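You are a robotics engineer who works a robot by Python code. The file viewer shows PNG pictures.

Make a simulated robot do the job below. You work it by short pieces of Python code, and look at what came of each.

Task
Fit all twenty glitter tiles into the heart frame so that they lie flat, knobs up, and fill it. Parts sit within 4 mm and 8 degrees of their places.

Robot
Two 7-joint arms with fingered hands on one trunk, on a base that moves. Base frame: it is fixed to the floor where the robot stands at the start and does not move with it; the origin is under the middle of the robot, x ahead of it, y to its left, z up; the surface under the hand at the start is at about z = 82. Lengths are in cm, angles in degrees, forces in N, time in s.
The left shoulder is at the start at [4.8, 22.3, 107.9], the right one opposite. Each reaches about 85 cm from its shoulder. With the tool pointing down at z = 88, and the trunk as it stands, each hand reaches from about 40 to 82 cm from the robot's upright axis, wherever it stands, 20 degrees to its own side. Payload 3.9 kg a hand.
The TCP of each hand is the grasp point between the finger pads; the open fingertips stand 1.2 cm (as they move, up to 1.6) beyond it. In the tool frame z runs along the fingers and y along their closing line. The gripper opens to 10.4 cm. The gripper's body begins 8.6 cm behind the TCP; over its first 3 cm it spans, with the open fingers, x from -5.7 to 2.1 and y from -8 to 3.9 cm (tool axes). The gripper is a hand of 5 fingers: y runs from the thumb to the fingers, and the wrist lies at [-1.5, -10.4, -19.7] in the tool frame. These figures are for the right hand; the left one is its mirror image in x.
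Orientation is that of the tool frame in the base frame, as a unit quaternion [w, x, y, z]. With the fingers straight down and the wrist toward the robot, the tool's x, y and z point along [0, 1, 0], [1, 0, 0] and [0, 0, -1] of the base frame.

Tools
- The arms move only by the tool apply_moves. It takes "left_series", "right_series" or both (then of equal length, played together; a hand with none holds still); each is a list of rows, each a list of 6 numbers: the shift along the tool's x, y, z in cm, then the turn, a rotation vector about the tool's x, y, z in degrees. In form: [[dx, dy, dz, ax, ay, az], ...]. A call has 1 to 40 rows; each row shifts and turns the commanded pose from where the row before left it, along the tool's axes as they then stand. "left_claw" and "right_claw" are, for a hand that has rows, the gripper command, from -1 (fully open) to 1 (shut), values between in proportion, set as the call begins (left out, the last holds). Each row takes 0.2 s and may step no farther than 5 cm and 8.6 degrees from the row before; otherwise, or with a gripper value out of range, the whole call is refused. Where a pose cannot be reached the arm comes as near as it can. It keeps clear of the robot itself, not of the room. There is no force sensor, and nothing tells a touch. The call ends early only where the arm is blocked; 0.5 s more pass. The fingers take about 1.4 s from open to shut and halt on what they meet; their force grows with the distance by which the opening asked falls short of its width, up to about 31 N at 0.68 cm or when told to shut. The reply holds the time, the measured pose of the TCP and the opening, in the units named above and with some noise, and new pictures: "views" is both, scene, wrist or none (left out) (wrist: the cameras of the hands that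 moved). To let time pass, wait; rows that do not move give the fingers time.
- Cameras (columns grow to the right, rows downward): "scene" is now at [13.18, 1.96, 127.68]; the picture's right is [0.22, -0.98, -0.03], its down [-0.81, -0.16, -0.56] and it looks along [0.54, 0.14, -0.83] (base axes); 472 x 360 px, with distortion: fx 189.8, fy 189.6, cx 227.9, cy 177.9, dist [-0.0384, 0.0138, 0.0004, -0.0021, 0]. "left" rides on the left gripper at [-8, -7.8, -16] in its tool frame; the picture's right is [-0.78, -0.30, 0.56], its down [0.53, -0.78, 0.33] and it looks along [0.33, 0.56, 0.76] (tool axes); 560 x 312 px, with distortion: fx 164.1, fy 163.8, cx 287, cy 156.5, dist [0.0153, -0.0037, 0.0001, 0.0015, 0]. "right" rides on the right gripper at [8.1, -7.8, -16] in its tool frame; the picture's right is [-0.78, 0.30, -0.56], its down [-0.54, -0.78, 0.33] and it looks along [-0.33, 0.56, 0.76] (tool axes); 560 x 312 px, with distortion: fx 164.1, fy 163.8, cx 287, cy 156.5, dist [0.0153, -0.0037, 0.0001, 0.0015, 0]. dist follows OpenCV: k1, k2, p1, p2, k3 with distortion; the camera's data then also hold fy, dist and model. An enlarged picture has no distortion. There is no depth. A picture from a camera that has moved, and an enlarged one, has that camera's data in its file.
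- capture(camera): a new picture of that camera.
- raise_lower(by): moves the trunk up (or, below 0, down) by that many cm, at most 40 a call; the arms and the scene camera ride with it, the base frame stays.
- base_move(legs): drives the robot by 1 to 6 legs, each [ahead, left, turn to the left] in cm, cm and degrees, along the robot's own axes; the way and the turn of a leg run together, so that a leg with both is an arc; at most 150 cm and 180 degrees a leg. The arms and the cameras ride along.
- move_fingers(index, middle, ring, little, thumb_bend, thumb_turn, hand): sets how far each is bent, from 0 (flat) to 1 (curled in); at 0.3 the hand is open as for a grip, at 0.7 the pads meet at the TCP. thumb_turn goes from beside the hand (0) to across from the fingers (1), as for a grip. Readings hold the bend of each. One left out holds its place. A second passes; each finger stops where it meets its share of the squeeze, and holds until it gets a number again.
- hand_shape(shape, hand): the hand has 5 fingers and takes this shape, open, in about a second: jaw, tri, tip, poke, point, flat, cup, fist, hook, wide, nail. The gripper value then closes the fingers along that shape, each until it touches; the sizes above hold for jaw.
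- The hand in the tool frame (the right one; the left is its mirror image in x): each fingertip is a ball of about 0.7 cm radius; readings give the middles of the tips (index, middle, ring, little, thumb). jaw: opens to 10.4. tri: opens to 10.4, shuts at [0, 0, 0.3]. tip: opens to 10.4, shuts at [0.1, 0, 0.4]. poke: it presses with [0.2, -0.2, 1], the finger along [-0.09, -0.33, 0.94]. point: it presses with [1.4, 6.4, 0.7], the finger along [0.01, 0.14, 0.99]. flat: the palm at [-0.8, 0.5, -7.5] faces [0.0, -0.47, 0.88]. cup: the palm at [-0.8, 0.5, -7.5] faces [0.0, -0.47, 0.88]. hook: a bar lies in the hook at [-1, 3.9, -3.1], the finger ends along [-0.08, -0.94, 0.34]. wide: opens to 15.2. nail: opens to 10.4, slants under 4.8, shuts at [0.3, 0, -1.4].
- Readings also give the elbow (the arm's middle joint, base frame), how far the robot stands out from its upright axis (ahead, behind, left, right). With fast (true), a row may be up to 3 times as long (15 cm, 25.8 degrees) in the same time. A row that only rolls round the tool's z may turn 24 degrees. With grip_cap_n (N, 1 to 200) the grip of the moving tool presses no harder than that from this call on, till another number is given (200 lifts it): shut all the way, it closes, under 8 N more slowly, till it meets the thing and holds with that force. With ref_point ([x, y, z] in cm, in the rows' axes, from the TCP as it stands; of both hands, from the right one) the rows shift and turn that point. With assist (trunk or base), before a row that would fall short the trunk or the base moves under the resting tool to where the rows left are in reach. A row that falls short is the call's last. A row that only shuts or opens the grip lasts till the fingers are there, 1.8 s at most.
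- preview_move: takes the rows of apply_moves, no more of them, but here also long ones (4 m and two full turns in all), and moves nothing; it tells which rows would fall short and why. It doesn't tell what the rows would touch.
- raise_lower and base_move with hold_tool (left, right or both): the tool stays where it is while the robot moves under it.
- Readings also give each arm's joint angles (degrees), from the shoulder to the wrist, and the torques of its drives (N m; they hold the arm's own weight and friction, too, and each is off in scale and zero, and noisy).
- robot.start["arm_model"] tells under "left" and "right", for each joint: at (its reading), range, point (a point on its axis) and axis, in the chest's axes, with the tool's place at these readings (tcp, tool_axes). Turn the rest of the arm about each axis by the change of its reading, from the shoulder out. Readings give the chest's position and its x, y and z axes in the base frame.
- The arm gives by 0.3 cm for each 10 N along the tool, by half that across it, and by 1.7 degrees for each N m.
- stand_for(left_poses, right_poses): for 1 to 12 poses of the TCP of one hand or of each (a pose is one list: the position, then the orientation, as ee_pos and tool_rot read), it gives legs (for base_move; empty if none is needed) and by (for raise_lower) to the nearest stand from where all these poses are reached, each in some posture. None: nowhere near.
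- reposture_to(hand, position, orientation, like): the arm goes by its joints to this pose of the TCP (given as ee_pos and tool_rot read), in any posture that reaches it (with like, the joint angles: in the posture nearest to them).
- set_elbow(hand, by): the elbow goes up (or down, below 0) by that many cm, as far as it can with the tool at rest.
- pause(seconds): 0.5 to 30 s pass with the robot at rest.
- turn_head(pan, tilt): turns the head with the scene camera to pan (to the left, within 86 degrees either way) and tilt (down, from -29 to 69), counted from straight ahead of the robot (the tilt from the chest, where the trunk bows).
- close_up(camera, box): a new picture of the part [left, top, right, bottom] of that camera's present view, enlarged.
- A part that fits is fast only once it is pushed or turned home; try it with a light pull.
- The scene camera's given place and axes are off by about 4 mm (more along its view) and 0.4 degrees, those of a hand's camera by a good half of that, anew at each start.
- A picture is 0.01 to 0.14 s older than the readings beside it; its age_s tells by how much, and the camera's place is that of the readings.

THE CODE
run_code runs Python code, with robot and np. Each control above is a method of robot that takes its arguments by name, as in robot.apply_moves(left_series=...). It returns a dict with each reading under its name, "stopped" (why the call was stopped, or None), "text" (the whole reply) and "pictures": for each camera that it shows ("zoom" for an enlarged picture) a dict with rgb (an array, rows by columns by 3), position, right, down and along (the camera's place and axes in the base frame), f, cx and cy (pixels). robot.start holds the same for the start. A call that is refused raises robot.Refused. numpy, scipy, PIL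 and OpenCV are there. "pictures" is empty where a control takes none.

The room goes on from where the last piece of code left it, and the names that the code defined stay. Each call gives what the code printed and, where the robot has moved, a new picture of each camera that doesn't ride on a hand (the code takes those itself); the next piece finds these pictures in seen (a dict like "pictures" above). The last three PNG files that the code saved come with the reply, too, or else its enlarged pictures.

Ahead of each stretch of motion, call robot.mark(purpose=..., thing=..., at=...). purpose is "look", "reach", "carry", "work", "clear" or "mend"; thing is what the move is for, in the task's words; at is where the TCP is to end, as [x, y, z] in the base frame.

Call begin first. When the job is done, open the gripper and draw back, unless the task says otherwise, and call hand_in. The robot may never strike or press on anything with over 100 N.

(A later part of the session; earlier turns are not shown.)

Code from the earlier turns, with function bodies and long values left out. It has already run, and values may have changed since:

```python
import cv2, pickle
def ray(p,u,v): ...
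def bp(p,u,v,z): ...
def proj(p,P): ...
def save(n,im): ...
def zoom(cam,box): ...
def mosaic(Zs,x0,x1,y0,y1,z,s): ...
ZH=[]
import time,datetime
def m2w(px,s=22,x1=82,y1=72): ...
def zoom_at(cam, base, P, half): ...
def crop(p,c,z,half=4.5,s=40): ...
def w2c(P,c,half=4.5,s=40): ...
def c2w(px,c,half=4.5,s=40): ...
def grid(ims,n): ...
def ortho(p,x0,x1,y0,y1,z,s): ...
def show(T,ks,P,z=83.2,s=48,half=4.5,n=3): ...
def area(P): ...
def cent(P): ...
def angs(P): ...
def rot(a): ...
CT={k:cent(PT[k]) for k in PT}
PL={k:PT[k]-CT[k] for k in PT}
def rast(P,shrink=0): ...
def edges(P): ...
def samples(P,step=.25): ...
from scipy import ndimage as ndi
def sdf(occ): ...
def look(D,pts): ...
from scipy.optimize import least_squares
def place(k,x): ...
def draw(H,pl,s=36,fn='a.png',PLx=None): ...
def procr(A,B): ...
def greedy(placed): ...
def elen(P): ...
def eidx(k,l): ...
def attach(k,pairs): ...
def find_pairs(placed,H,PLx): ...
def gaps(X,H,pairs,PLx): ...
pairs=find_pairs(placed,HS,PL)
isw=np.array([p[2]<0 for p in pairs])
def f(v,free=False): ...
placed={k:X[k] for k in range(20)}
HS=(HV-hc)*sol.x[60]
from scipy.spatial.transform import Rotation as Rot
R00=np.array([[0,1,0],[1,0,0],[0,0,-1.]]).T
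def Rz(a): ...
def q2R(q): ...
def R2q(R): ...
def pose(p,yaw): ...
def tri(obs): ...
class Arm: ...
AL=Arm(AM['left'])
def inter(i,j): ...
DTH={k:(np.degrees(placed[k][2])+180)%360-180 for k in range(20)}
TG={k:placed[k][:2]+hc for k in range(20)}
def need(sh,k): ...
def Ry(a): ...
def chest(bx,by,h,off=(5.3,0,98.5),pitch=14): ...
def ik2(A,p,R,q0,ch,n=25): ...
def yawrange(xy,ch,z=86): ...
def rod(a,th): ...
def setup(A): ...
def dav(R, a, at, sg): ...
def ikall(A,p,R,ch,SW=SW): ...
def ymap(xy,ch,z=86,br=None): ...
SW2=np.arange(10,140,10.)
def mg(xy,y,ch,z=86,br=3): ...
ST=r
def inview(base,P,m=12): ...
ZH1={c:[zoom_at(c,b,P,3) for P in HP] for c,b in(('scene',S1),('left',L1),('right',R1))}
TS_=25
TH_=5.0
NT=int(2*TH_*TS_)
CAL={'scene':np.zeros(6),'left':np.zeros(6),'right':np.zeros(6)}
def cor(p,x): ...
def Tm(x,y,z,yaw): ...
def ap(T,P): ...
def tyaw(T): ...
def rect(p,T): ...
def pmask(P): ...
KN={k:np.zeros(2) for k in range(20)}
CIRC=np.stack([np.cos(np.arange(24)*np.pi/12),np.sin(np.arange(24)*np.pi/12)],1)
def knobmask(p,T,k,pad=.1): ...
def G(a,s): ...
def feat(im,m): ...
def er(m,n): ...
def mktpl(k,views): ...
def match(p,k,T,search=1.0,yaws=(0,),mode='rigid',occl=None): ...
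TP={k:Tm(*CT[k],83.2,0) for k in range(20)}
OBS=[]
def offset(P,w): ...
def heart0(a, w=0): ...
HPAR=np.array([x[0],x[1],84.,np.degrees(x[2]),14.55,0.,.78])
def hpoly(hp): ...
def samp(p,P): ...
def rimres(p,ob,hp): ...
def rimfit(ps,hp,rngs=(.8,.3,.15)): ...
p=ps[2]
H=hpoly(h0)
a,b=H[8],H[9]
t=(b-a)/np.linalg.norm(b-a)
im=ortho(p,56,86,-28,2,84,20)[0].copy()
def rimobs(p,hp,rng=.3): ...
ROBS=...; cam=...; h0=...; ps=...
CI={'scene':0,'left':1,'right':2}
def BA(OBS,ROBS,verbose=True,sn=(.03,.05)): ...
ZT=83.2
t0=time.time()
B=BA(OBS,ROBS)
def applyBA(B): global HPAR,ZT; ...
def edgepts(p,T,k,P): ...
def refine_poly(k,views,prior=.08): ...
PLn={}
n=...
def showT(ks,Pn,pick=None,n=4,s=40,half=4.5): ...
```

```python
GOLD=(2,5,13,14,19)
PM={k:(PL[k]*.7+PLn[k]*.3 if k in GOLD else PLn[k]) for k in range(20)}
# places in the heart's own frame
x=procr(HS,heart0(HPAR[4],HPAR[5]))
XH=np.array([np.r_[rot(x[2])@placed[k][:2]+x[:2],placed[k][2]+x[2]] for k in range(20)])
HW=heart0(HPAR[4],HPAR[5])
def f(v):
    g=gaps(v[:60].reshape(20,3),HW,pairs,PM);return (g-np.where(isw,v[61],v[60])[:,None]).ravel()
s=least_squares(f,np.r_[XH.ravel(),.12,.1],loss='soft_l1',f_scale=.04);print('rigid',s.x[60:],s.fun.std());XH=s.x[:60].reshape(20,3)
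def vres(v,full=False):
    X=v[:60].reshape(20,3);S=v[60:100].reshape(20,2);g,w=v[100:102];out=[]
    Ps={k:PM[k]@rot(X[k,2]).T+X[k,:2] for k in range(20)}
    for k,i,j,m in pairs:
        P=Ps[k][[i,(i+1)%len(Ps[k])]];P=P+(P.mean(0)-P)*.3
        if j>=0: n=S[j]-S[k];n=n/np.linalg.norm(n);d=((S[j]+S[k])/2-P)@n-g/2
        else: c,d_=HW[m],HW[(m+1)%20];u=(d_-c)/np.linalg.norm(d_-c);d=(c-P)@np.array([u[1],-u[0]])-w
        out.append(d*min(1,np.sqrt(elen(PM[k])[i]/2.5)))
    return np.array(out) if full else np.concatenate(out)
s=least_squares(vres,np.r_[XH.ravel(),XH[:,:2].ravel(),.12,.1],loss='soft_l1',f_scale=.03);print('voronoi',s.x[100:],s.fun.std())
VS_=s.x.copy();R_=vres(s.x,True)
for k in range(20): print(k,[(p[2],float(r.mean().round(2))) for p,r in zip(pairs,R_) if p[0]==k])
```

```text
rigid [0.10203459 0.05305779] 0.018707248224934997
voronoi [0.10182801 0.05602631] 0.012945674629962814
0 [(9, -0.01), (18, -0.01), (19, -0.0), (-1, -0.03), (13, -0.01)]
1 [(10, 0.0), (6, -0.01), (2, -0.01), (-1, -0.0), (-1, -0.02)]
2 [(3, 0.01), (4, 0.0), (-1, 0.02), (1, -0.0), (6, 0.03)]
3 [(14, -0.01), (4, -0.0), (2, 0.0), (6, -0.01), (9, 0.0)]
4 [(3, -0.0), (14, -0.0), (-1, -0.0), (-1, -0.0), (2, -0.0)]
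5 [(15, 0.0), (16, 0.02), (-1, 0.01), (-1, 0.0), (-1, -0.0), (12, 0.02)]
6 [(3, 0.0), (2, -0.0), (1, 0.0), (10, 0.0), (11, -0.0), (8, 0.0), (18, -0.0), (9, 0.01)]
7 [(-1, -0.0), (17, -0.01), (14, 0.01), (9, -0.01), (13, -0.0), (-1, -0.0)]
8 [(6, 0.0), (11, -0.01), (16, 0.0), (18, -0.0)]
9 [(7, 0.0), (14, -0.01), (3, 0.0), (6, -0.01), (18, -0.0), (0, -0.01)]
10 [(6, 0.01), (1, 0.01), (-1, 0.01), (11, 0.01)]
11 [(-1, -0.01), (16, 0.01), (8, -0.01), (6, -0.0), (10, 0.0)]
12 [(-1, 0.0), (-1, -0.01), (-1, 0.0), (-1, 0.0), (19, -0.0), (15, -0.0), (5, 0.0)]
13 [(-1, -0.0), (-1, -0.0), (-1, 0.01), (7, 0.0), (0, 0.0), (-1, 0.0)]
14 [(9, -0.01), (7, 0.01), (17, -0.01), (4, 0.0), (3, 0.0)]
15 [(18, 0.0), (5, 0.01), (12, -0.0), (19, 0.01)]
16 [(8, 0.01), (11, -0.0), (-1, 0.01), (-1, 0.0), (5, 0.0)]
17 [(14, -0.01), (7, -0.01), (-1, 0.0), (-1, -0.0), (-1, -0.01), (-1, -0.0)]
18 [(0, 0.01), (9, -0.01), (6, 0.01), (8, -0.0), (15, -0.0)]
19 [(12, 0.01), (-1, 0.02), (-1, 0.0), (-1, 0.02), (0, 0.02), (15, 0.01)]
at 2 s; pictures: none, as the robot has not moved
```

```python
def clip(P,n,d):
    out=[]
    for a,b in edges(P):
        fa,fb=a@n-d,b@n-d
        if fa<=0: out.append(a)
        if fa*fb<0: out.append(a+(b-a)*fa/(fa-fb))
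    return np.array(out)
def build(v):
    global CELL,XH,SEED,GAP,WGAP
    XH=v[:60].reshape(20,3).copy();SEED=v[60:100].reshape(20,2);GAP,WGAP=v[100:102];CELL={}
    for k in range(20):
        P=offset(HW,-WGAP)
        for j in range(20):
            if j!=k: n=SEED[j]-SEED[k];n/=np.linalg.norm(n);P=clip(P,n,(SEED[j]+SEED[k])/2@n-GAP/2)
        CELL[k]=P[elen(P)>.02];PL[k]=(CELL[k]-XH[k,:2])@rot(XH[k,2])
build(VS_)
for k in range(20): print(k,elen(CELL[k]).round(2),cent(PL[k]).round(2))
def segd(p,a,b):
    t=np.clip((p-a)@(b-a)/((b-a)@(b-a)),0,1);q=a+t*(b-a);return np.linalg.norm(p-q),q
def contacts(Ps,H,lim=.7):
    # rows: (k,j,point,normal k->j,gap)
    out=[]
    ks=sorted(Ps)
    for k in ks:
        for j in ks+[-1]:
            if j==k or (0<=j<k): continue
            Q=Ps[j] if j>=0 else H
            if j>=0:
                if np.linalg.norm(Q.mean(0)-Ps[k].mean(0))>10: continue
                # best separating edge
                best=(-9,)
                for A,Bq,sg in((Ps[k],Q,1),(Q,Ps[k],-1)):
                    for a,b in edges(A):
                        L=np.linalg.norm(b-a)
                        if L<.1: continue
                        t=(b-a)/L;n=np.array([t[1],-t[0]]);d=(Bq@n).min()-(A@n).max()+.002*L
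                        if d>best[0]: best=(d,a,t,n,L,Bq,sg)
                d,a,t,n,L,Bq,sg=best
                if d>lim: continue
                Bc=clip(Bq,-t,-(a@t)+.25)
                if len(Bc): Bc=clip(Bc,t,a@t+L+.25)
                for v in Bc:
                    if (v-a)@n<lim: out.append((k,j,v,n*sg,(v-a)@n))
            else:
                for m,(a,b) in enumerate(edges(H)):
                    L=np.linalg.norm(b-a);t=(b-a)/L;n=np.array([t[1],-t[0]])
                    e0=-.02 if m==19 else .3;e1=-.02 if m==18 else .3
                    Bc=clip(Ps[k],-t,-(a@t)+e0)
                    if len(Bc): Bc=clip(Bc,t,a@t+L+e1)
                    for v in Bc:
                        if -.5<(a-v)@n<lim: out.append((k,-1,v,n,(a-v)@n))
    return out
CON=contacts(CELL,HW);print(len(CON),min(c[4] for c in CON))
from scipy.optimize import linprog
def jrow(k,v,n): r=v-XH[k,:2];return np.array([n[0],n[1],r[0]*n[1]-r[1]*n[0]])
CJ=[(k,j,jrow(k,v,n),jrow(j,v,n) if j>=0 else None,g) for k,j,v,n,g in CON]
def plan(order,fixed={},gmin=.04,wmin=.025,umax=.17,cap=.3,full=False):
    pos={k:i for i,k in enumerate(order)};N=60+40+20+1+60;A=[];b=[]
    def add(d,rhs):
        r=np.zeros(N)
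        for s,v in d: r[s:s+len(v)]+=v
        A.append(r);b.append(rhs)
    for k,j,Jk,Jj,g in CJ:
        if k in fixed and (j<0 or j in fixed): continue
        base=[(3*k,Jk)]+([(3*j,-Jj)] if j>=0 else [])
        add(base,g-(gmin if j>=0 else wmin))
        l=k if j<0 or pos[k]>pos[j] else j
        add(base+[(60+2*l,Jk[:2] if l==k else -Jj[:2]),(100+l,[1])],g)
    for k in range(20):
        if k not in fixed: add([(120,[1]),(100+k,[-1])],0)
        for a in range(3): add([(3*k+a,[1]),(121+3*k+a,[-1])],0);add([(3*k+a,[-1]),(121+3*k+a,[-1])],0)
    c=np.zeros(N);c[100:120]=-.08;c[120]=-1;c[121:]=np.tile([.004,.004,.05],20)
    bd=[]
    for k in range(20): bd+=[(fixed[k][a],fixed[k][a]) for a in range(3)] if k in fixed else [(-umax,umax),(-umax,umax),(-.02,.02)]
    bd+=[(-.45,.45)]*40+[(-1,cap)]*21+[(0,None)]*60
    s=linprog(c,np.array(A),np.array(b),bounds=bd,method='highs')
    if s.x is None: return None
    return (s.x[:60].reshape(20,3),s.x[60:100].reshape(20,2),s.x[100:120]) if full else (-s.fun,s.x[100:120])
t0=time.time()
for o in ([13,7,17,0,14,4,9,3,2,19,12,15,18,5,8,16,6,11,10,1],[13,7,17,0,4,2,1,10,11,16,5,12,19,14,3,15,8,9,18,6],[1,2,4,10,17,14,3,6,11,7,9,13,0,18,8,16,19,15,12,5]):
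    r=plan(o);print(round(r[0],3),r[1][o].round(2))
print(time.time()-t0)
```

```text
0 [0.26 4.39 2.58 0.62 4.14 0.99 4.86] [-0.02  0.02]
1 [5.9  1.35 5.5  1.63 3.43] [0.   0.01]
2 [4.82 3.42 1.83 3.58 2.09] [-0.03  0.  ]
3 [3.55 3.39 3.83 1.64 2.6 ] [-0.01  0.01]
4 [2.55 3.76 2.1  2.6  5.14 0.56] [-0.03  0.03]
5 [0.08 2.55 2.55 1.31 4.12 3.62 0.34 5.44] [0.   0.02]
6 [1.65 2.42 1.5  2.74 2.06 1.34 3.45 1.84] [-0.02  0.03]
7 [1.05 1.76 4.75 2.88 1.91 0.27 6.13] [-0.02  0.01]
8 [0.35 0.36 4.92 2.69 3.79 4.46] [-0.    0.03]
9 [3.87 1.34 3.07 4.39 1.9  2.72] [-0.01  0.03]
10 [4.88 3.73 2.38 5.43] [-0.01  0.04]
11 [4.62 1.9  3.82 1.48 3.73] [-0.02 -0.  ]
12 [1.14 2.55 2.55 1.61 2.63 3.74 4.1 ] [0.01 0.02]
13 [2.55 2.55 1.39 6.05 4.81 0.89] [ 0. -0.]
14 [5.08 1.64 2.71 2.86 4.45] [-0.01 -0.  ]
15 [0.61 4.91 0.34 3.61 3.72 3.9 ] [-0.03  0.05]
16 [3.51 2.36 5.35 4.44 1.9 ] [-0.    0.04]
17 [0.68 2.55 2.55 2.44 0.54 4.51 4.71] [-0.03 -0.02]
18 [2.56 3.08 2.04 4.88 4.84] [0.03 0.03]
19 [0.83 2.55 2.57 0.25 3.8  3.89 2.63] [-0.01  0.01]
240 0.056026305595719084
0.486 [0.3  0.3  0.12 0.3  0.3  0.3  0.3  0.3  0.25 0.18 0.23 0.3  0.3  0.12 0.3  0.12 0.13 0.14 0.23 0.12]
0.474 [0.3  0.3  0.12 0.3  0.3  0.3  0.12 0.3  0.3  0.3  0.3  0.2  0.12 0.15 0.3  0.12 0.24 0.12 0.2  0.12]
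0.532 [0.3  0.3  0.3  0.3  0.25 0.3  0.3  0.3  0.17 0.25 0.25 0.19 0.17 0.3  0.26 0.2  0.27 0.27 0.15 0.15]
0.08286476135253906
at 2 s; pictures: none, as the robot has not moved
```

```python
rng=np.random.default_rng(0);res=[];t0=time.time()
def sc(o):
    if o.index(0)>o.index(12): return -1
    return plan(o)[0]
for start in ([1,2,4,10,17,14,3,6,11,7,9,13,0,18,8,16,19,15,12,5],[13,7,17,0,14,4,9,3,2,19,12,15,18,5,8,16,6,11,10,1],[17,7,4,14,13,0,9,3,2,1,10,6,18,19,15,12,8,11,5,16]):
    o=list(start);c=sc(o);best=(c,o)
    for it in range(1200):
        n=list(o);x=n.pop(rng.integers(20));n.insert(rng.integers(20),x);d=sc(n)
        if d>c-.01*(1-it/1200)*rng.exponential(): o,c=n,d
        if c>best[0]: best=(c,o)
    res.append(best);print(round(best[0],3),best[1],plan(best[1])[1][best[1]].round(2),round(time.time()-t0))
```

```text
0.532 [1, 2, 4, 10, 17, 14, 3, 6, 11, 7, 9, 13, 0, 18, 8, 16, 19, 15, 12, 5] [0.3  0.3  0.3  0.3  0.25 0.3  0.3  0.3  0.17 0.25 0.25 0.19 0.17 0.3  0.26 0.2  0.27 0.27 0.15 0.15] 34
0.552 [13, 17, 7, 19, 0, 12, 14, 1, 5, 9, 16, 4, 10, 3, 2, 15, 18, 8, 11, 6] [0.3  0.3  0.16 0.3  0.27 0.2  0.3  0.3  0.25 0.3  0.3  0.22 0.29 0.3  0.16 0.16 0.3  0.3  0.16 0.16] 64
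0.537 [19, 17, 13, 7, 14, 0, 9, 1, 12, 4, 5, 3, 2, 10, 16, 6, 18, 11, 8, 15] [0.3  0.3  0.3  0.2  0.3  0.28 0.3  0.3  0.19 0.23 0.26 0.3  0.15 0.26 0.3  0.19 0.3  0.16 0.15 0.15] 91
at 2 s; pictures: none, as the robot has not moved
```

```python
ORDER=res[1][1]
def chestnow(): return np.array(ST['chest position']),Rot.from_matrix(np.array(ST['chest axes']).T).as_matrix()
def TH(): return Tm(*HPAR[:4])
def Tgoal(k,u=(0,0,0)): return TH()@Tm(XH[k,0]+u[0],XH[k,1]+u[1],0,np.degrees(XH[k,2]+u[2]))
for k in range(20): CT[k]=TP[k][:2,3].copy();TG[k]=Tgoal(k)[:2,3];DTH[k]=(tyaw(Tgoal(k))-tyaw(TP[k])+180)%360-180
def best_q(xy,y,ch,z):
    r=ikall(AL,np.r_[xy,z],Rz(y)@R00,ch,SW2);Q,M,el=r;m=np.minimum(M[3],90-Q[3][:,1])-100*(el[:,2]<95);i=m.argmax();return Q[3][i].round(),SW2[i],el[i].round(),m[i].round()
def ytable(k,ch=None):
    ch=ch or chestnow()
    print(k,CT[k].round(1),TG[k].round(1),round(DTH[k]),' '.join(f'{y}:{a:.0f}/{b:.0f}' for y in range(-150,151,10) for a,b in [(mg(CT[k],y,ch),mg(TG[k],y+DTH[k],ch))] if min(a,b)>3))
for k in ORDER[:6]: ytable(k)
for y in(-20,0,20): print(best_q(CT[13],y,chestnow(),96),best_q(CT[13],y,chestnow(),85),best_q(TG[13],y-38,chestnow(),86))
```

```text
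13 [55.9 34.6] [77.5 -6.5] -37 -60:23/39 -50:22/43 -40:21/41 -30:21/42 -20:21/41 -10:21/41 0:22/41 10:23/41 20:24/39 30:14/38 40:16/41 50:11/39 60:6/33 70:3/32
17 [47.  42.8] [71.  -2.4] 96 -100:4/28 -90:7/31 -80:8/32 -70:13/26 -60:14/26 -50:14/22 -40:13/18 -30:13/19 -20:13/15 -10:13/12 0:14/12 10:14/9 20:5/5
7 [63.6 43.9] [74.4 -4.7] -21 -90:8/32 -80:14/40 -70:18/38 -60:22/38 -50:26/37 -40:27/38 -30:30/38 -20:33/37 -10:34/37 0:24/35 10:24/35 20:26/34 30:27/37 40:26/33 50:20/29 60:19/27 70:12/22 80:12/21 90:6/19
19 [48.2 25.3] [ 80.  -13.6] 155 -150:4/45 -140:9/40 -130:8/35 -120:11/33
0 [70.7 61.9] [ 76.4 -11. ] -21 20:20/44 30:23/39 40:25/33 50:26/33 60:26/27 70:26/24 80:25/22
12 [55.2 43.3] [ 81.4 -18.6] -160 
(array([-43.,  52.,  93., 115.,  82., -94.,  -2.]), np.float64(50.0), array([24., 45., 96.]), np.float64(21.0)) (array([-55.,  44.,  78., 116.,  79., -68.,  -5.]), np.float64(70.0), array([18., 45., 97.]), np.float64(11.0)) (array([ 70.,  49., -44.,  68.,  73., -69., -15.]), np.float64(60.0), array([51., 22., 99.]), np.float64(41.0))
(array([-41.,  52.,  91., 121.,  69., -97.,  20.]), np.float64(50.0), array([24., 45., 96.]), np.float64(18.0)) (array([-55.,  43.,  76., 123.,  63., -71.,  22.]), np.float64(70.0), array([18., 45., 97.]), np.float64(11.0)) (array([ 67.,  49., -42.,  76.,  57., -71.,  12.]), np.float64(60.0), array([50., 22., 98.]), np.float64(41.0))
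(array([-52.,  55.,  93., 126.,  62., -99.,  45.]), np.float64(60.0), array([24., 46., 99.]), np.float64(14.0)) (array([-53.,  46.,  73., 128.,  49., -81.,  48.]), np.float64(70.0), array([19., 45., 97.]), np.float64(13.0)) (array([ 75.,  51., -57.,  80.,  49., -73.,  42.]), np.float64(70.0), array([ 51.,  23., 100.]), np.float64(39.0))
at 2 s; pictures: none, as the robot has not moved
```

```python
def Tee(r=None):
    r=r or ST;T=np.eye(4);T[:3,:3]=q2R(r['left_tool_rot']);T[:3,3]=r['left_ee_pos'];return T
def Tool(p,yaw):
    T=np.eye(4);T[:3,:3]=Rz(yaw)@R00;T[:3,3]=p;return T
def hyaw(T): return float(np.degrees(np.arctan2(T[1,1],T[0,1])))
def rows_from(T0,Ts):
    rows=[]
    for T in Ts:
        D=np.linalg.inv(T0)@T;rows.append([float(a) for a in np.r_[D[:3,3],np.degrees(Rot.from_matrix(D[:3,:3]).as_rotvec())]]);T0=T
    return rows
def pv(way,T0=None):
    # way: list of (xyz,yaw); yaw is unwrapped
    T0=Tee() if T0 is None else T0;Ts=[];p0=T0[:3,3];y0=hyaw(T0)
    for p,y in way:
        n=int(max(1,np.ceil(abs(y-y0)/60)))
        for i in range(1,n+1): Ts.append(Tool(p0+(np.array(p)-p0)*i/n,y0+(y-y0)*i/n))
        p0=np.array(p,float);y0=y
    return robot.preview_move(left_series=rows_from(T0,Ts))['text'].split('\n')[0]
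robot.mark(purpose='reach',thing='glitter tile',at=[*map(float,CT[13]),84.8])
ST=robot.hand_shape(shape='tri',hand='left');print(ST['left_fingertips'],ST['left_bend'],ST['left_grip_width'])
for y in(-40,-20,0,20):
    print(y,pv([([*CT[13],92],y),([*CT[13],84.8],y),([*CT[13],89],y),([*TG[13],89],y-37),([*TG[13],85.6],y-37)]))
```

```text
[[-0.91, 5.8, 0.3], [0.89, 5.92, 0.4], [2.51, -0.65, -5.23], [3.69, -0.88, -5.65], [-0.01, -5.87, 0.23]] [0.31, 0.3, 0.93, 0.92, 0.3, 0.97] 10.19
-40 every row is in reach
-20 every row is in reach
0 every row is in reach
20 every row is in reach
at 3 s; pictures: scene
```

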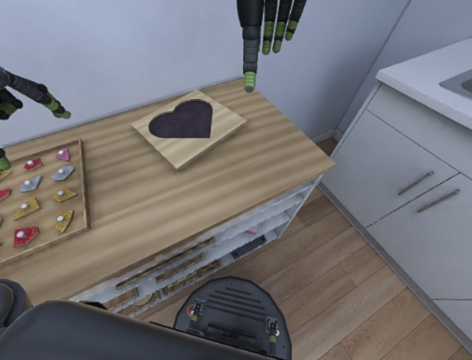

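```python
CMD=Tee()
def spline(T0,way,step=4.2,astep=14,ease=True):
    # way: list of (xyz,yaw); corners are rounded; returns tool poses
    P=np.array([np.r_[T0[:3,3],hyaw(T0)]]+[np.r_[p,y] for p,y in way],float)
    P[0,3]+=360*np.round((P[1,3]-P[0,3])/360) if abs(P[1,3]-P[0,3])>270 else 0
    for _ in range(4):
        if len(P)>2:
            Q=[P[0]]
            for i in range(1,len(P)-1):
                for nb in(P[i-1],P[i+1]):
                    L=np.linalg.norm((nb-P[i])[:3]);Q.append(P[i]+(nb-P[i])*min(.25,2.0/max(L,1e-6)))
            P=np.array(Q+[P[-1]])
    d=np.diff(P,axis=0);s=np.r_[0,np.cumsum(np.maximum(np.linalg.norm(d[:,:3],axis=1)/step,np.abs(d[:,3])/8.2)+1e-9)]
    S=s[-1]
    if ease:
        n=int(np.ceil(S+2.4)) if S>1.5 else max(1,int(np.ceil(S*2.6)))
        w=np.minimum(np.minimum(np.arange(1,n+1)*.36,np.arange(n,0,-1)*.3),1)
        while w.sum()<S: n+=1;w=np.minimum(np.minimum(np.arange(1,n+1)*.36,np.arange(n,0,-1)*.3),1)
    else: n=int(np.ceil(S));w=np.ones(n)
    u=np.cumsum(w)/w.sum()*S
    Q=np.stack([np.interp(u,s,P[:,i]) for i in range(4)],1)
    return [Tool(q[:3],q[3]) for q in Q]
LOG=[]
def go(Ts,claw=None,**kw):
    global CMD,ST
    rows=rows_from(CMD,Ts)
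    if claw is not None: kw['left_claw']=float(claw)
    for i in range(0,len(rows),40):
        ST=robot.apply_moves(left_series=rows[i:i+40],**kw)
        if ST['stopped']: print('STOPPED',ST['stopped']);CMD=Tee();return False
    CMD=Ts[-1].copy();T=Tee();LOG.append((CMD.copy(),T))
    e=T[:3,3]-CMD[:3,3];a=np.degrees(Rot.from_matrix(T[:3,:3]@CMD[:3,:3].T).as_rotvec())
    print(f"t{ST['t']} at",T[:3,3],round(hyaw(T),1),'err',e.round(2),a.round(2),'w',ST['left_grip_width'],'elb',np.round(ST['left_elbow']),np.round(ST['left_joint angles']).astype(int))
    if 'short' in ST['text']: print([l for l in ST['text'].split('\n') if 'short' in l])
    return True
def claw_for(w): return 1-2*w/10.3
go(spline(CMD,[([*CT[13],94],-10)]),claw_for(3.0))
print(ST['left_fingertips'],ST['chest position'])
L2=robot.capture(camera='left')['pictures']['left']
save('a.png',cv2.resize(L2['rgb'],None,fx=2,fy=2,interpolation=cv2.INTER_CUBIC))
```

```text
t5.2 at [55.82 34.61 93.94] -10.1 err [-0.04 -0.02 -0.06] [-0.07  0.09 -0.14] w 3.05 elb [ 16.  46. 115.] [ 79 136 -74 119  95 -50  13]
[[-0.92, 2.23, 0.41], [0.9, 2.34, 0.34], [2.49, -0.75, -5.46], [3.67, -0.76, -6.22], [-0.03, -2.19, 0.32]] [3.77, -1.12, 108.24]
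at 5 s; pictures: scene, a.png
```

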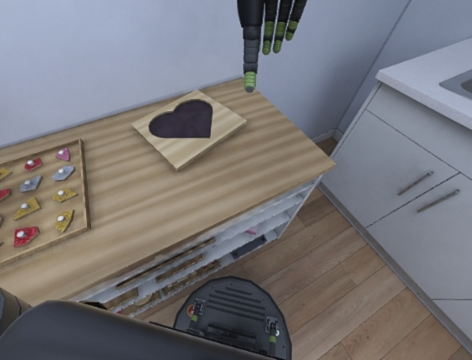

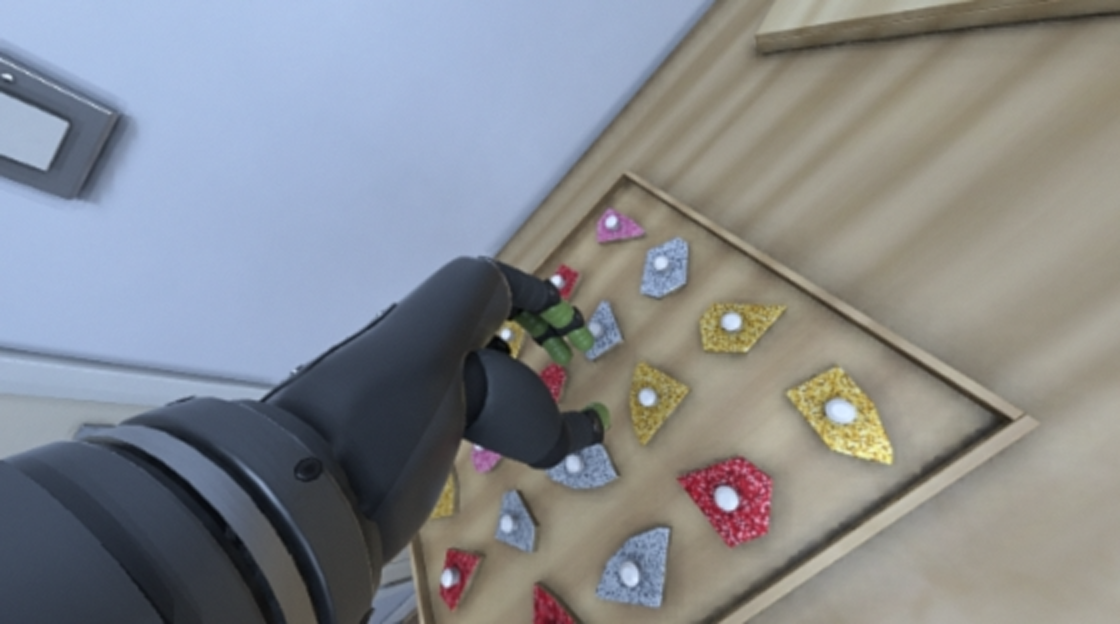

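```python
def addviews(cam,st,base,ks,half=3.5):
    s=''
    for k in ks:
        if not inview(base,TP[k][:3,3]): continue
        p=zoom_at(cam,base,TP[k][:3,3],half);m=match(cor(p,cam),k,TP[k],.6,mode='affine')
        if m and m['area']>3 and m['ncc']>.6:
            m.update(cam=cam,p=p,st=st);OBS.append(m);s+=f" {k}:{(m['T'][:2,3]-TP[k][:2,3]).round(2)}a{m['area']:.0f}n{m['ncc']:.2f}"
        else: s+=f' {k}:X'
    print(s)
addviews('left',2,L2,[4,8,9,10,11,12,13,14,17,18,19])
B=BA(OBS,ROBS);applyBA(B)
zf=zoom_at('left',L2,Tee()[:3,3],3)
im=cv2.resize(zf['rgb'],None,fx=2,fy=2,interpolation=cv2.INTER_CUBIC)
for t in np.array(ST['left_fingertips'])[[0,1,4]]:
    for c,col in((zf,(255,0,0)),(cor(zf,'left'),(255,255,0))):
        P=ap(Tee(),t);uv=proj(c,P)*2+.5;cv2.circle(im,tuple(uv.round().astype(int)),int(.7*2*c['f']/((P-c['position'])@c['along'])),col,1)
save('a.png',im)
o=[o for o in OBS if o['st']==2 and o['k'] in(13,14,9,19)]
save('b.png',grid([q['p']['rgb'] for q in o],2))
```

```text
4:[-0.16 -0.06]a8n0.97 8:[-0.12 -0.05]a8n0.97 9:[-0.15 -0.04]a14n0.99 10:[-0.08 -0.  ]a9n0.96 11:[-0.08 -0.01]a9n0.99 12:[-0.1  -0.03]a10n0.95 13:[-0.12 -0.03]a13n0.99 14:[-0.14 -0.03]a11n0.99 17:[-0.1  -0.01]a12n0.99 18:[-0.12 -0.01]a14n1.00 19:[-0.13 -0.01]a11n0.98
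px rms 0.09 rim rms 0.017
[[-0.03 -0.17  0.13  0.19  0.43 -0.18]
 [-0.14 -0.15 -0.1  -0.06  0.04 -0.16]
 [-0.21  0.09  0.1  -0.06  0.09  0.04]]
[[0.05 0.09 0.12 0.04 0.06 0.08]
 [0.09 0.08 0.12 0.06 0.04 0.07]
 [0.1  0.08 0.12 0.06 0.06 0.07]]
('left', 0) [ 0.033  0.005  0.011 -0.053  0.035  0.023]
('left', 1) [-0.012  0.011 -0.006  0.052  0.     0.036]
('left', 2) [-0.024 -0.021 -0.007 -0.004 -0.031 -0.086]
('right', 0) [-0.016 -0.007 -0.017  0.035 -0.02   0.029]
('right', 1) [ 0.01   0.009  0.018 -0.042  0.028 -0.025]
('scene', 0) [-0.001 -0.006 -0.013  0.006  0.004 -0.004]
('scene', 1) [ 0.     0.004  0.014 -0.001  0.006 -0.001]
heart [ 69.147 -14.629  84.298  21.258  14.674   0.031   0.777] [0.111 0.102 0.155 0.084 0.029 0.013 0.015]
ztile 83.456 0.153 scale [-0.004 -0.004 -0.004 -0.004 -0.004 -0.004 -0.004 -0.004 -0.004 -0.004 -0.003 -0.003 -0.004 -0.004 -0.004 -0.005 -0.004 -0.003 -0.003 -0.003]
at 5 s; pictures: a.png, b.png
```

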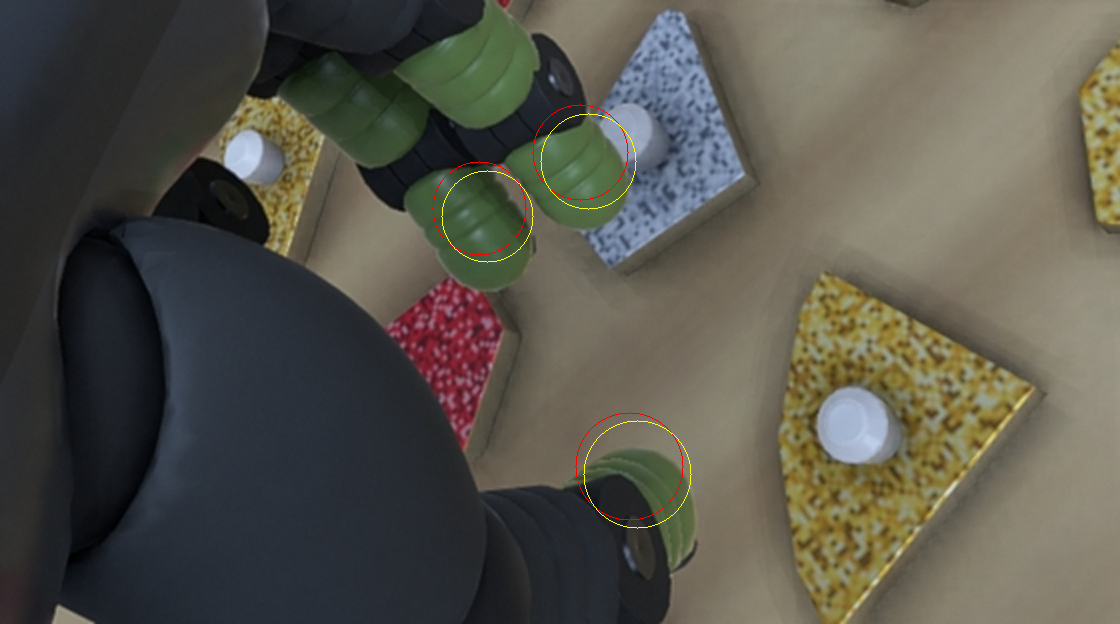

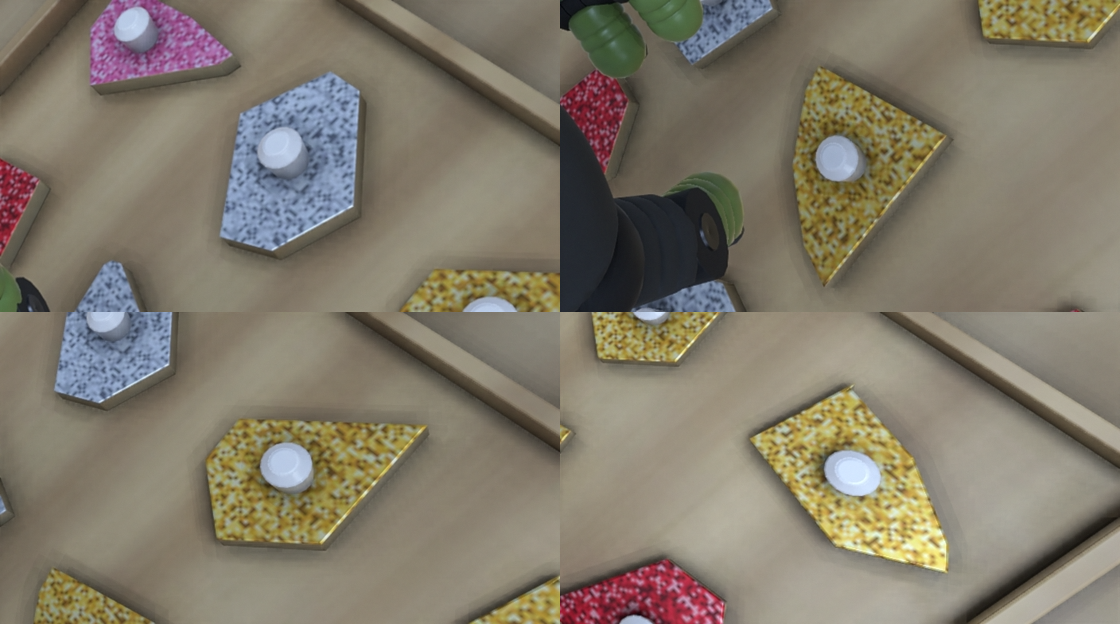

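```python
def relayout(scale=None):
    global HW,VS_,CON,CJ
    if scale is not None:
        for k,t in scale.items():
            A=np.array([[1+t[3]+t[4],t[5]],[t[5],1+t[3]-t[4]]]);PM[k]=PM[k]@A.T
    HW=heart0(HPAR[4],HPAR[5])
    s=least_squares(vres,VS_,loss='soft_l1',f_scale=.03);VS_=s.x.copy();print('gap,wall',s.x[100:].round(3),s.fun.std().round(3));build(VS_)
    CON=contacts(CELL,HW);CJ=[(k,j,jrow(k,v,n),jrow(j,v,n) if j>=0 else None,g) for k,j,v,n,g in CON]
    for k in range(20): CT[k]=TP[k][:2,3].copy();TG[k]=Tgoal(k)[:2,3];DTH[k]=(tyaw(Tgoal(k))-tyaw(TP[k])+180)%360-180;KN[k]=cent(PL[k])
relayout(B['tt'])
KP=((.6,0),(.7,1.15),(.43,1.42))
def knobview(o,sz=36,up=5):
    k=o['k'];p=o['pc'];c=proj(p,ap(o['Tv'],[*KN[k],.7]));x0,y0=(c-sz).round().astype(int)
    M=np.array([[up,0,-x0*up],[0,up,-y0*up]],float);im=cv2.warpAffine(p['rgb'],M,(2*sz*up,2*sz*up),flags=cv2.INTER_CUBIC)
    for r,h in KP:
        uv=(proj(p,ap(o['Tv'],np.c_[KN[k]+CIRC*r,np.full(24,h)]))-[x0,y0])*up
        for q in uv: cv2.circle(im,tuple(q.round().astype(int)),1,(255,0,0),-1)
    cv2.putText(im,f"{k} {o['cam']}{o['st']}",(5,25),0,.7,(0,255,0),2);return im
sel=[o for o in OBS if (o['st']==2 and o['k'] in(13,14,9,19,18,4,10,17)) or (o['cam']=='scene' and o['st']==0 and o['k'] in(13,18,4,1))]
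save('a.png',grid([knobview(o) for o in sel],4))
```

```text
gap,wall [0.104 0.06 ] 0.013
at 5 s; pictures: a.png
```

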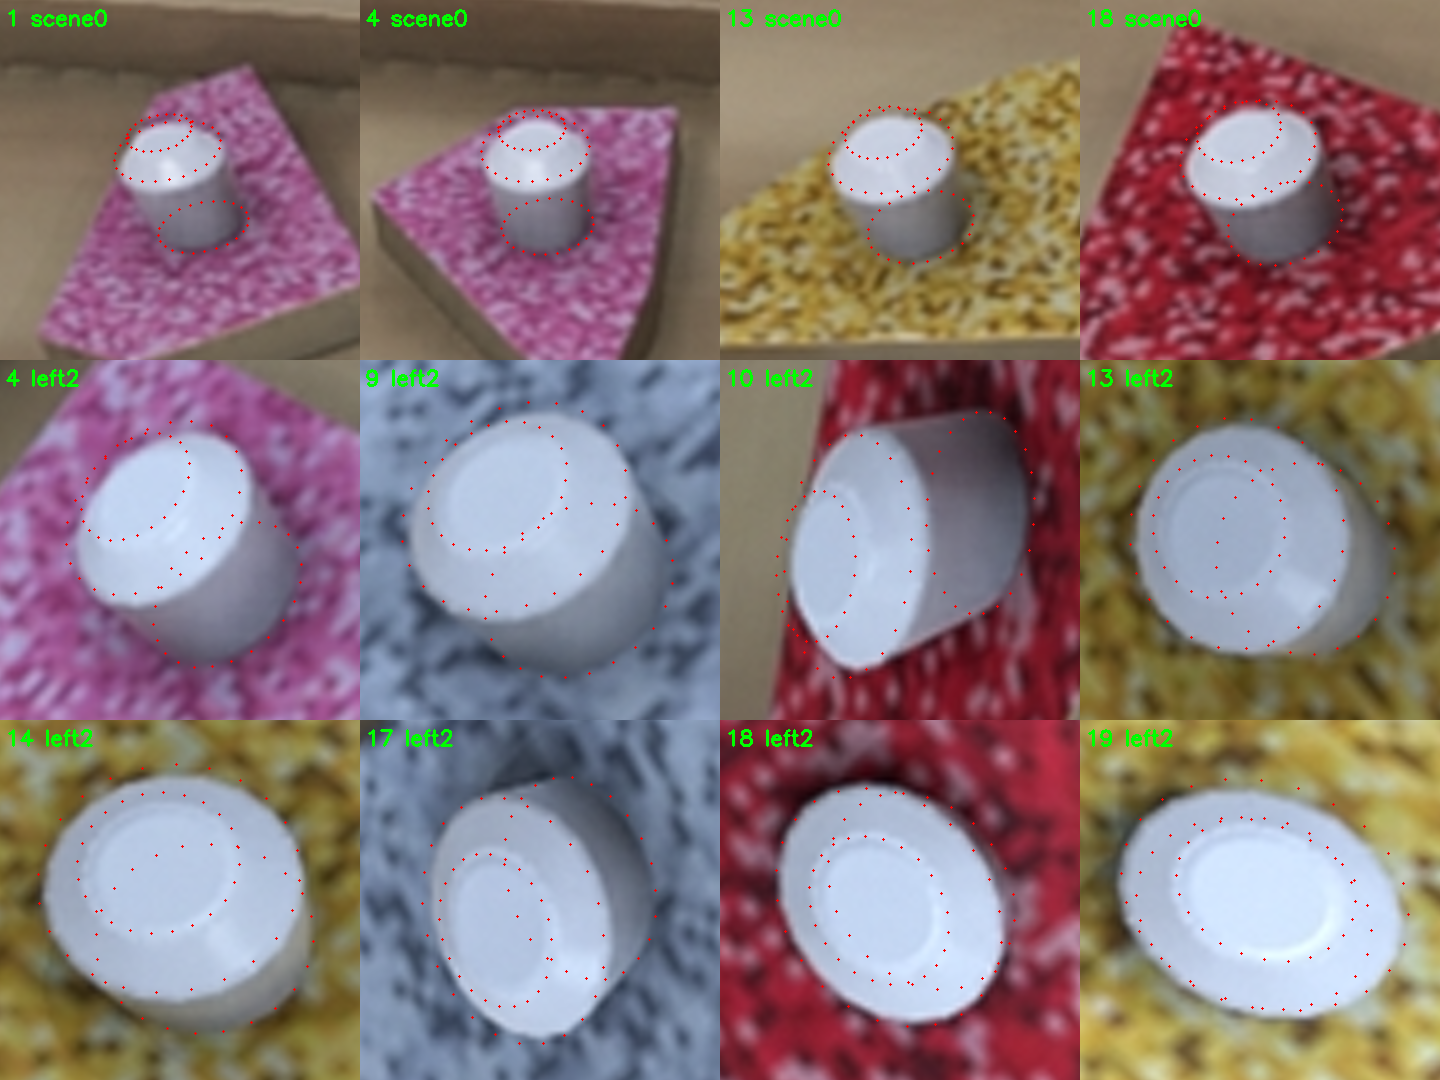

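```python
KP=((.56,0),(.69,1.03),(.42,1.3))
GOFF=np.array([0,.2,0])
def grasp_pose(k,yaw,h): return np.r_[ap(TP[k],KN[k])[:2],ZT+h]-Rz(yaw)@R00@GOFF
go(spline(CMD,[(grasp_pose(13,-10,1.9),-10)],step=3))
print(ST['left_fingertips'])
L3=robot.capture(camera='left')['pictures']['left'];S3=robot.capture(camera='scene')['pictures']['scene']
addviews('left',3,L3,[4,9,13,14,18,19,17]);addviews('scene',3,S3,[3,4,8,9,13,14,18,19])
def fview(base,cam,P,half=3,up=2):
    z=zoom_at(cam,base,P,half);c=cor(z,cam);im=cv2.resize(z['rgb'],None,fx=up,fy=up,interpolation=cv2.INTER_CUBIC)
    for t in np.array(ST['left_fingertips'])[[0,1,4]]:
        Q=ap(Tee(),t);uv=(proj(c,Q)+.5)*up-.5;cv2.circle(im,tuple(uv.round().astype(int)),int(.7*up*c['f']/((Q-c['position'])@c['along'])),(255,255,0),1)
    return im
save('a.png',fview(L3,'left',Tee()[:3,3]));save('b.png',fview(S3,'scene',Tee()[:3,3]))
```

```text
t7.5 at [55.5  34.43 85.36] -10.1 err [ 0.01 -0.1   0.  ] [ 0.    0.   -0.14] w 3.07 elb [ 18.  47. 114.] [ 80 133 -90 121  81 -37  20]
[[-0.92, 2.23, 0.41], [0.9, 2.34, 0.34], [2.49, -0.75, -5.46], [3.67, -0.76, -6.22], [-0.03, -2.19, 0.32]]
 4:[ 0.07 -0.07]a8n0.99 9:[ 0.08 -0.06]a13n0.99 13:[ 0.1  -0.05]a9n0.93 14:[ 0.09 -0.05]a11n0.99 18:[ 0.09 -0.03]a14n1.00 19:[ 0.08 -0.04]a11n0.99
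 3:[0.01 0.02]a9n0.99 4:[0.02 0.02]a8n0.99 8:[0.02 0.02]a8n0.96 9:[0.01 0.03]a14n0.99 13:[0.   0.01]a10n0.93 14:[0.02 0.03]a10n0.99 18:[0.01 0.02]a12n1.00 19:[-0.    0.01]a10n0.99
at 8 s; pictures: scene, a.png, b.png
```

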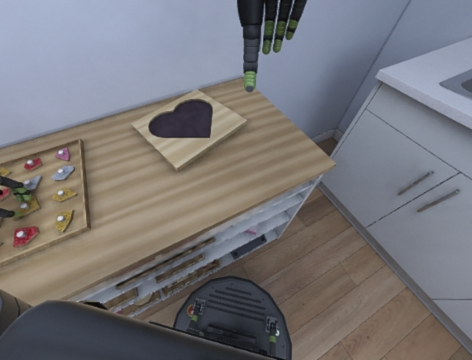

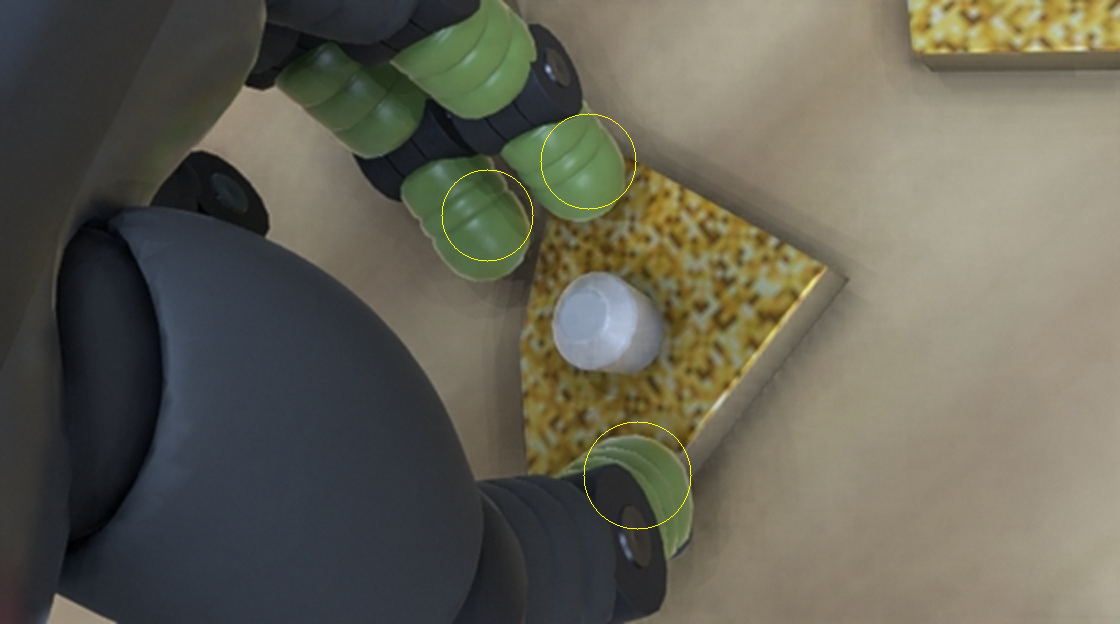

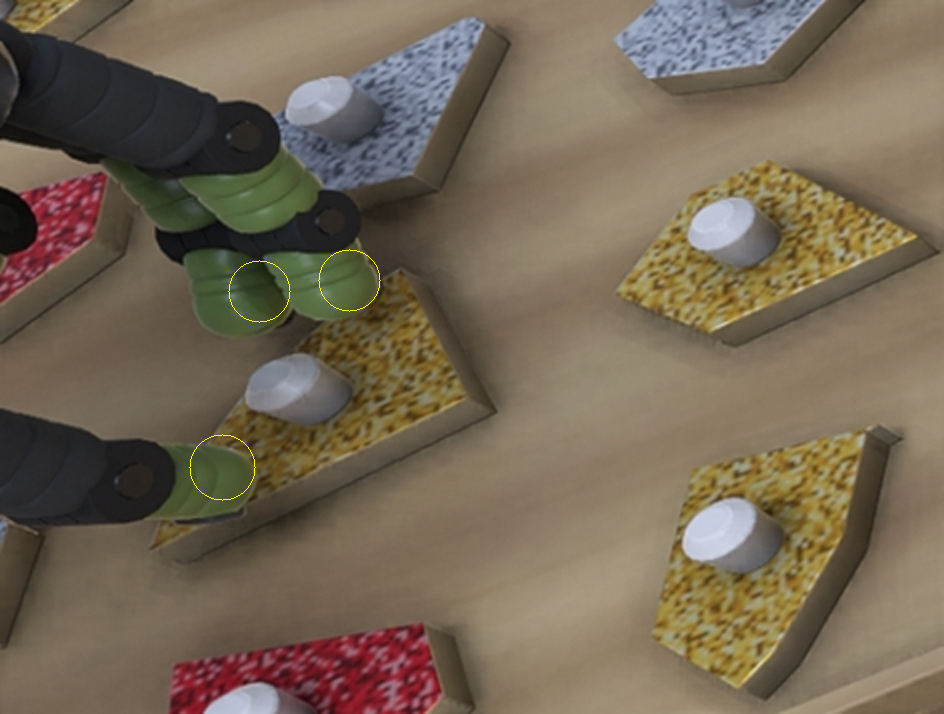

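```python
B=BA(OBS,ROBS);applyBA(B);relayout(B['tt'])
go([Tool(grasp_pose(13,-10,1.22),-10)])
print(ST['left_fingertips'])
go([CMD],1.0,grip_cap_n=12)
print(ST['left_fingertips'],ST['left_bend'])
L4=robot.capture(camera='left')['pictures']['left'];S4=robot.capture(camera='scene')['pictures']['scene']
save('a.png',fview(L4,'left',Tee()[:3,3]));save('b.png',fview(S4,'scene',Tee()[:3,3]))
```

```text
px rms 0.09 rim rms 0.017
[[-0.02 -0.19  0.15  0.19  0.46 -0.14]
 [-0.15 -0.16 -0.07 -0.02  0.04 -0.15]
 [-0.2   0.06  0.12 -0.08  0.11  0.08]]
[[0.05 0.09 0.12 0.04 0.05 0.07]
 [0.09 0.08 0.12 0.05 0.04 0.07]
 [0.1  0.08 0.12 0.06 0.06 0.07]]
('left', 0) [ 0.029 -0.009  0.019 -0.047  0.045  0.041]
('left', 1) [-0.023  0.    -0.007  0.052  0.013  0.06 ]
('left', 2) [-0.026 -0.053  0.007  0.004 -0.024 -0.067]
('left', 3) [ 0.015  0.06  -0.021 -0.01  -0.03  -0.05 ]
('right', 0) [-0.015 -0.008 -0.015  0.035 -0.017  0.031]
('right', 1) [ 0.009  0.01   0.018 -0.043  0.027 -0.024]
('scene', 0) [-0.004 -0.005 -0.009  0.013  0.005 -0.006]
('scene', 1) [-0.006  0.009  0.012  0.004  0.004 -0.001]
('scene', 3) [ 0.01  -0.006 -0.002 -0.012  0.001  0.003]
heart [ 69.198 -14.682  84.27   21.21   14.684   0.031   0.776] [0.094 0.097 0.149 0.081 0.026 0.013 0.014]
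ztile 83.427 0.147 scale [-0.     0.001  0.001  0.001  0.001  0.     0.001  0.001  0.001  0.001  0.     0.001  0.001  0.001  0.001 -0.     0.     0.001  0.001  0.001]
gap,wall [0.104 0.06 ] 0.013
t8.2 at [55.58 34.3  84.81] -10.1 err [ 0.01 -0.22  0.16] [-0.07  0.09 -0.14] w 3.07 elb [ 18.  47. 114.] [ 80 133 -92 121  80 -36  20]
[[-0.92, 2.23, 0.41], [0.9, 2.34, 0.34], [2.49, -0.75, -5.46], [3.67, -0.76, -6.22], [-0.03, -2.19, 0.32]]
t9.8 at [55.56 34.32 84.8 ] -10.1 err [-0.01 -0.2   0.15] [ 0.    0.   -0.14] w 0.6 elb [ 18.  47. 114.] [ 80 133 -92 121  80 -36  20]
[[-0.93, 0.7, 0.32], [0.88, 0.97, 0.5], [2.4, -0.71, -5.84], [3.52, -0.81, -6.52], [-0.22, -1.13, 0.23]] [0.7, 0.68, 0.97, 0.98, 0.67, 1.0]
at 10 s; pictures: scene, a.png, b.png
```

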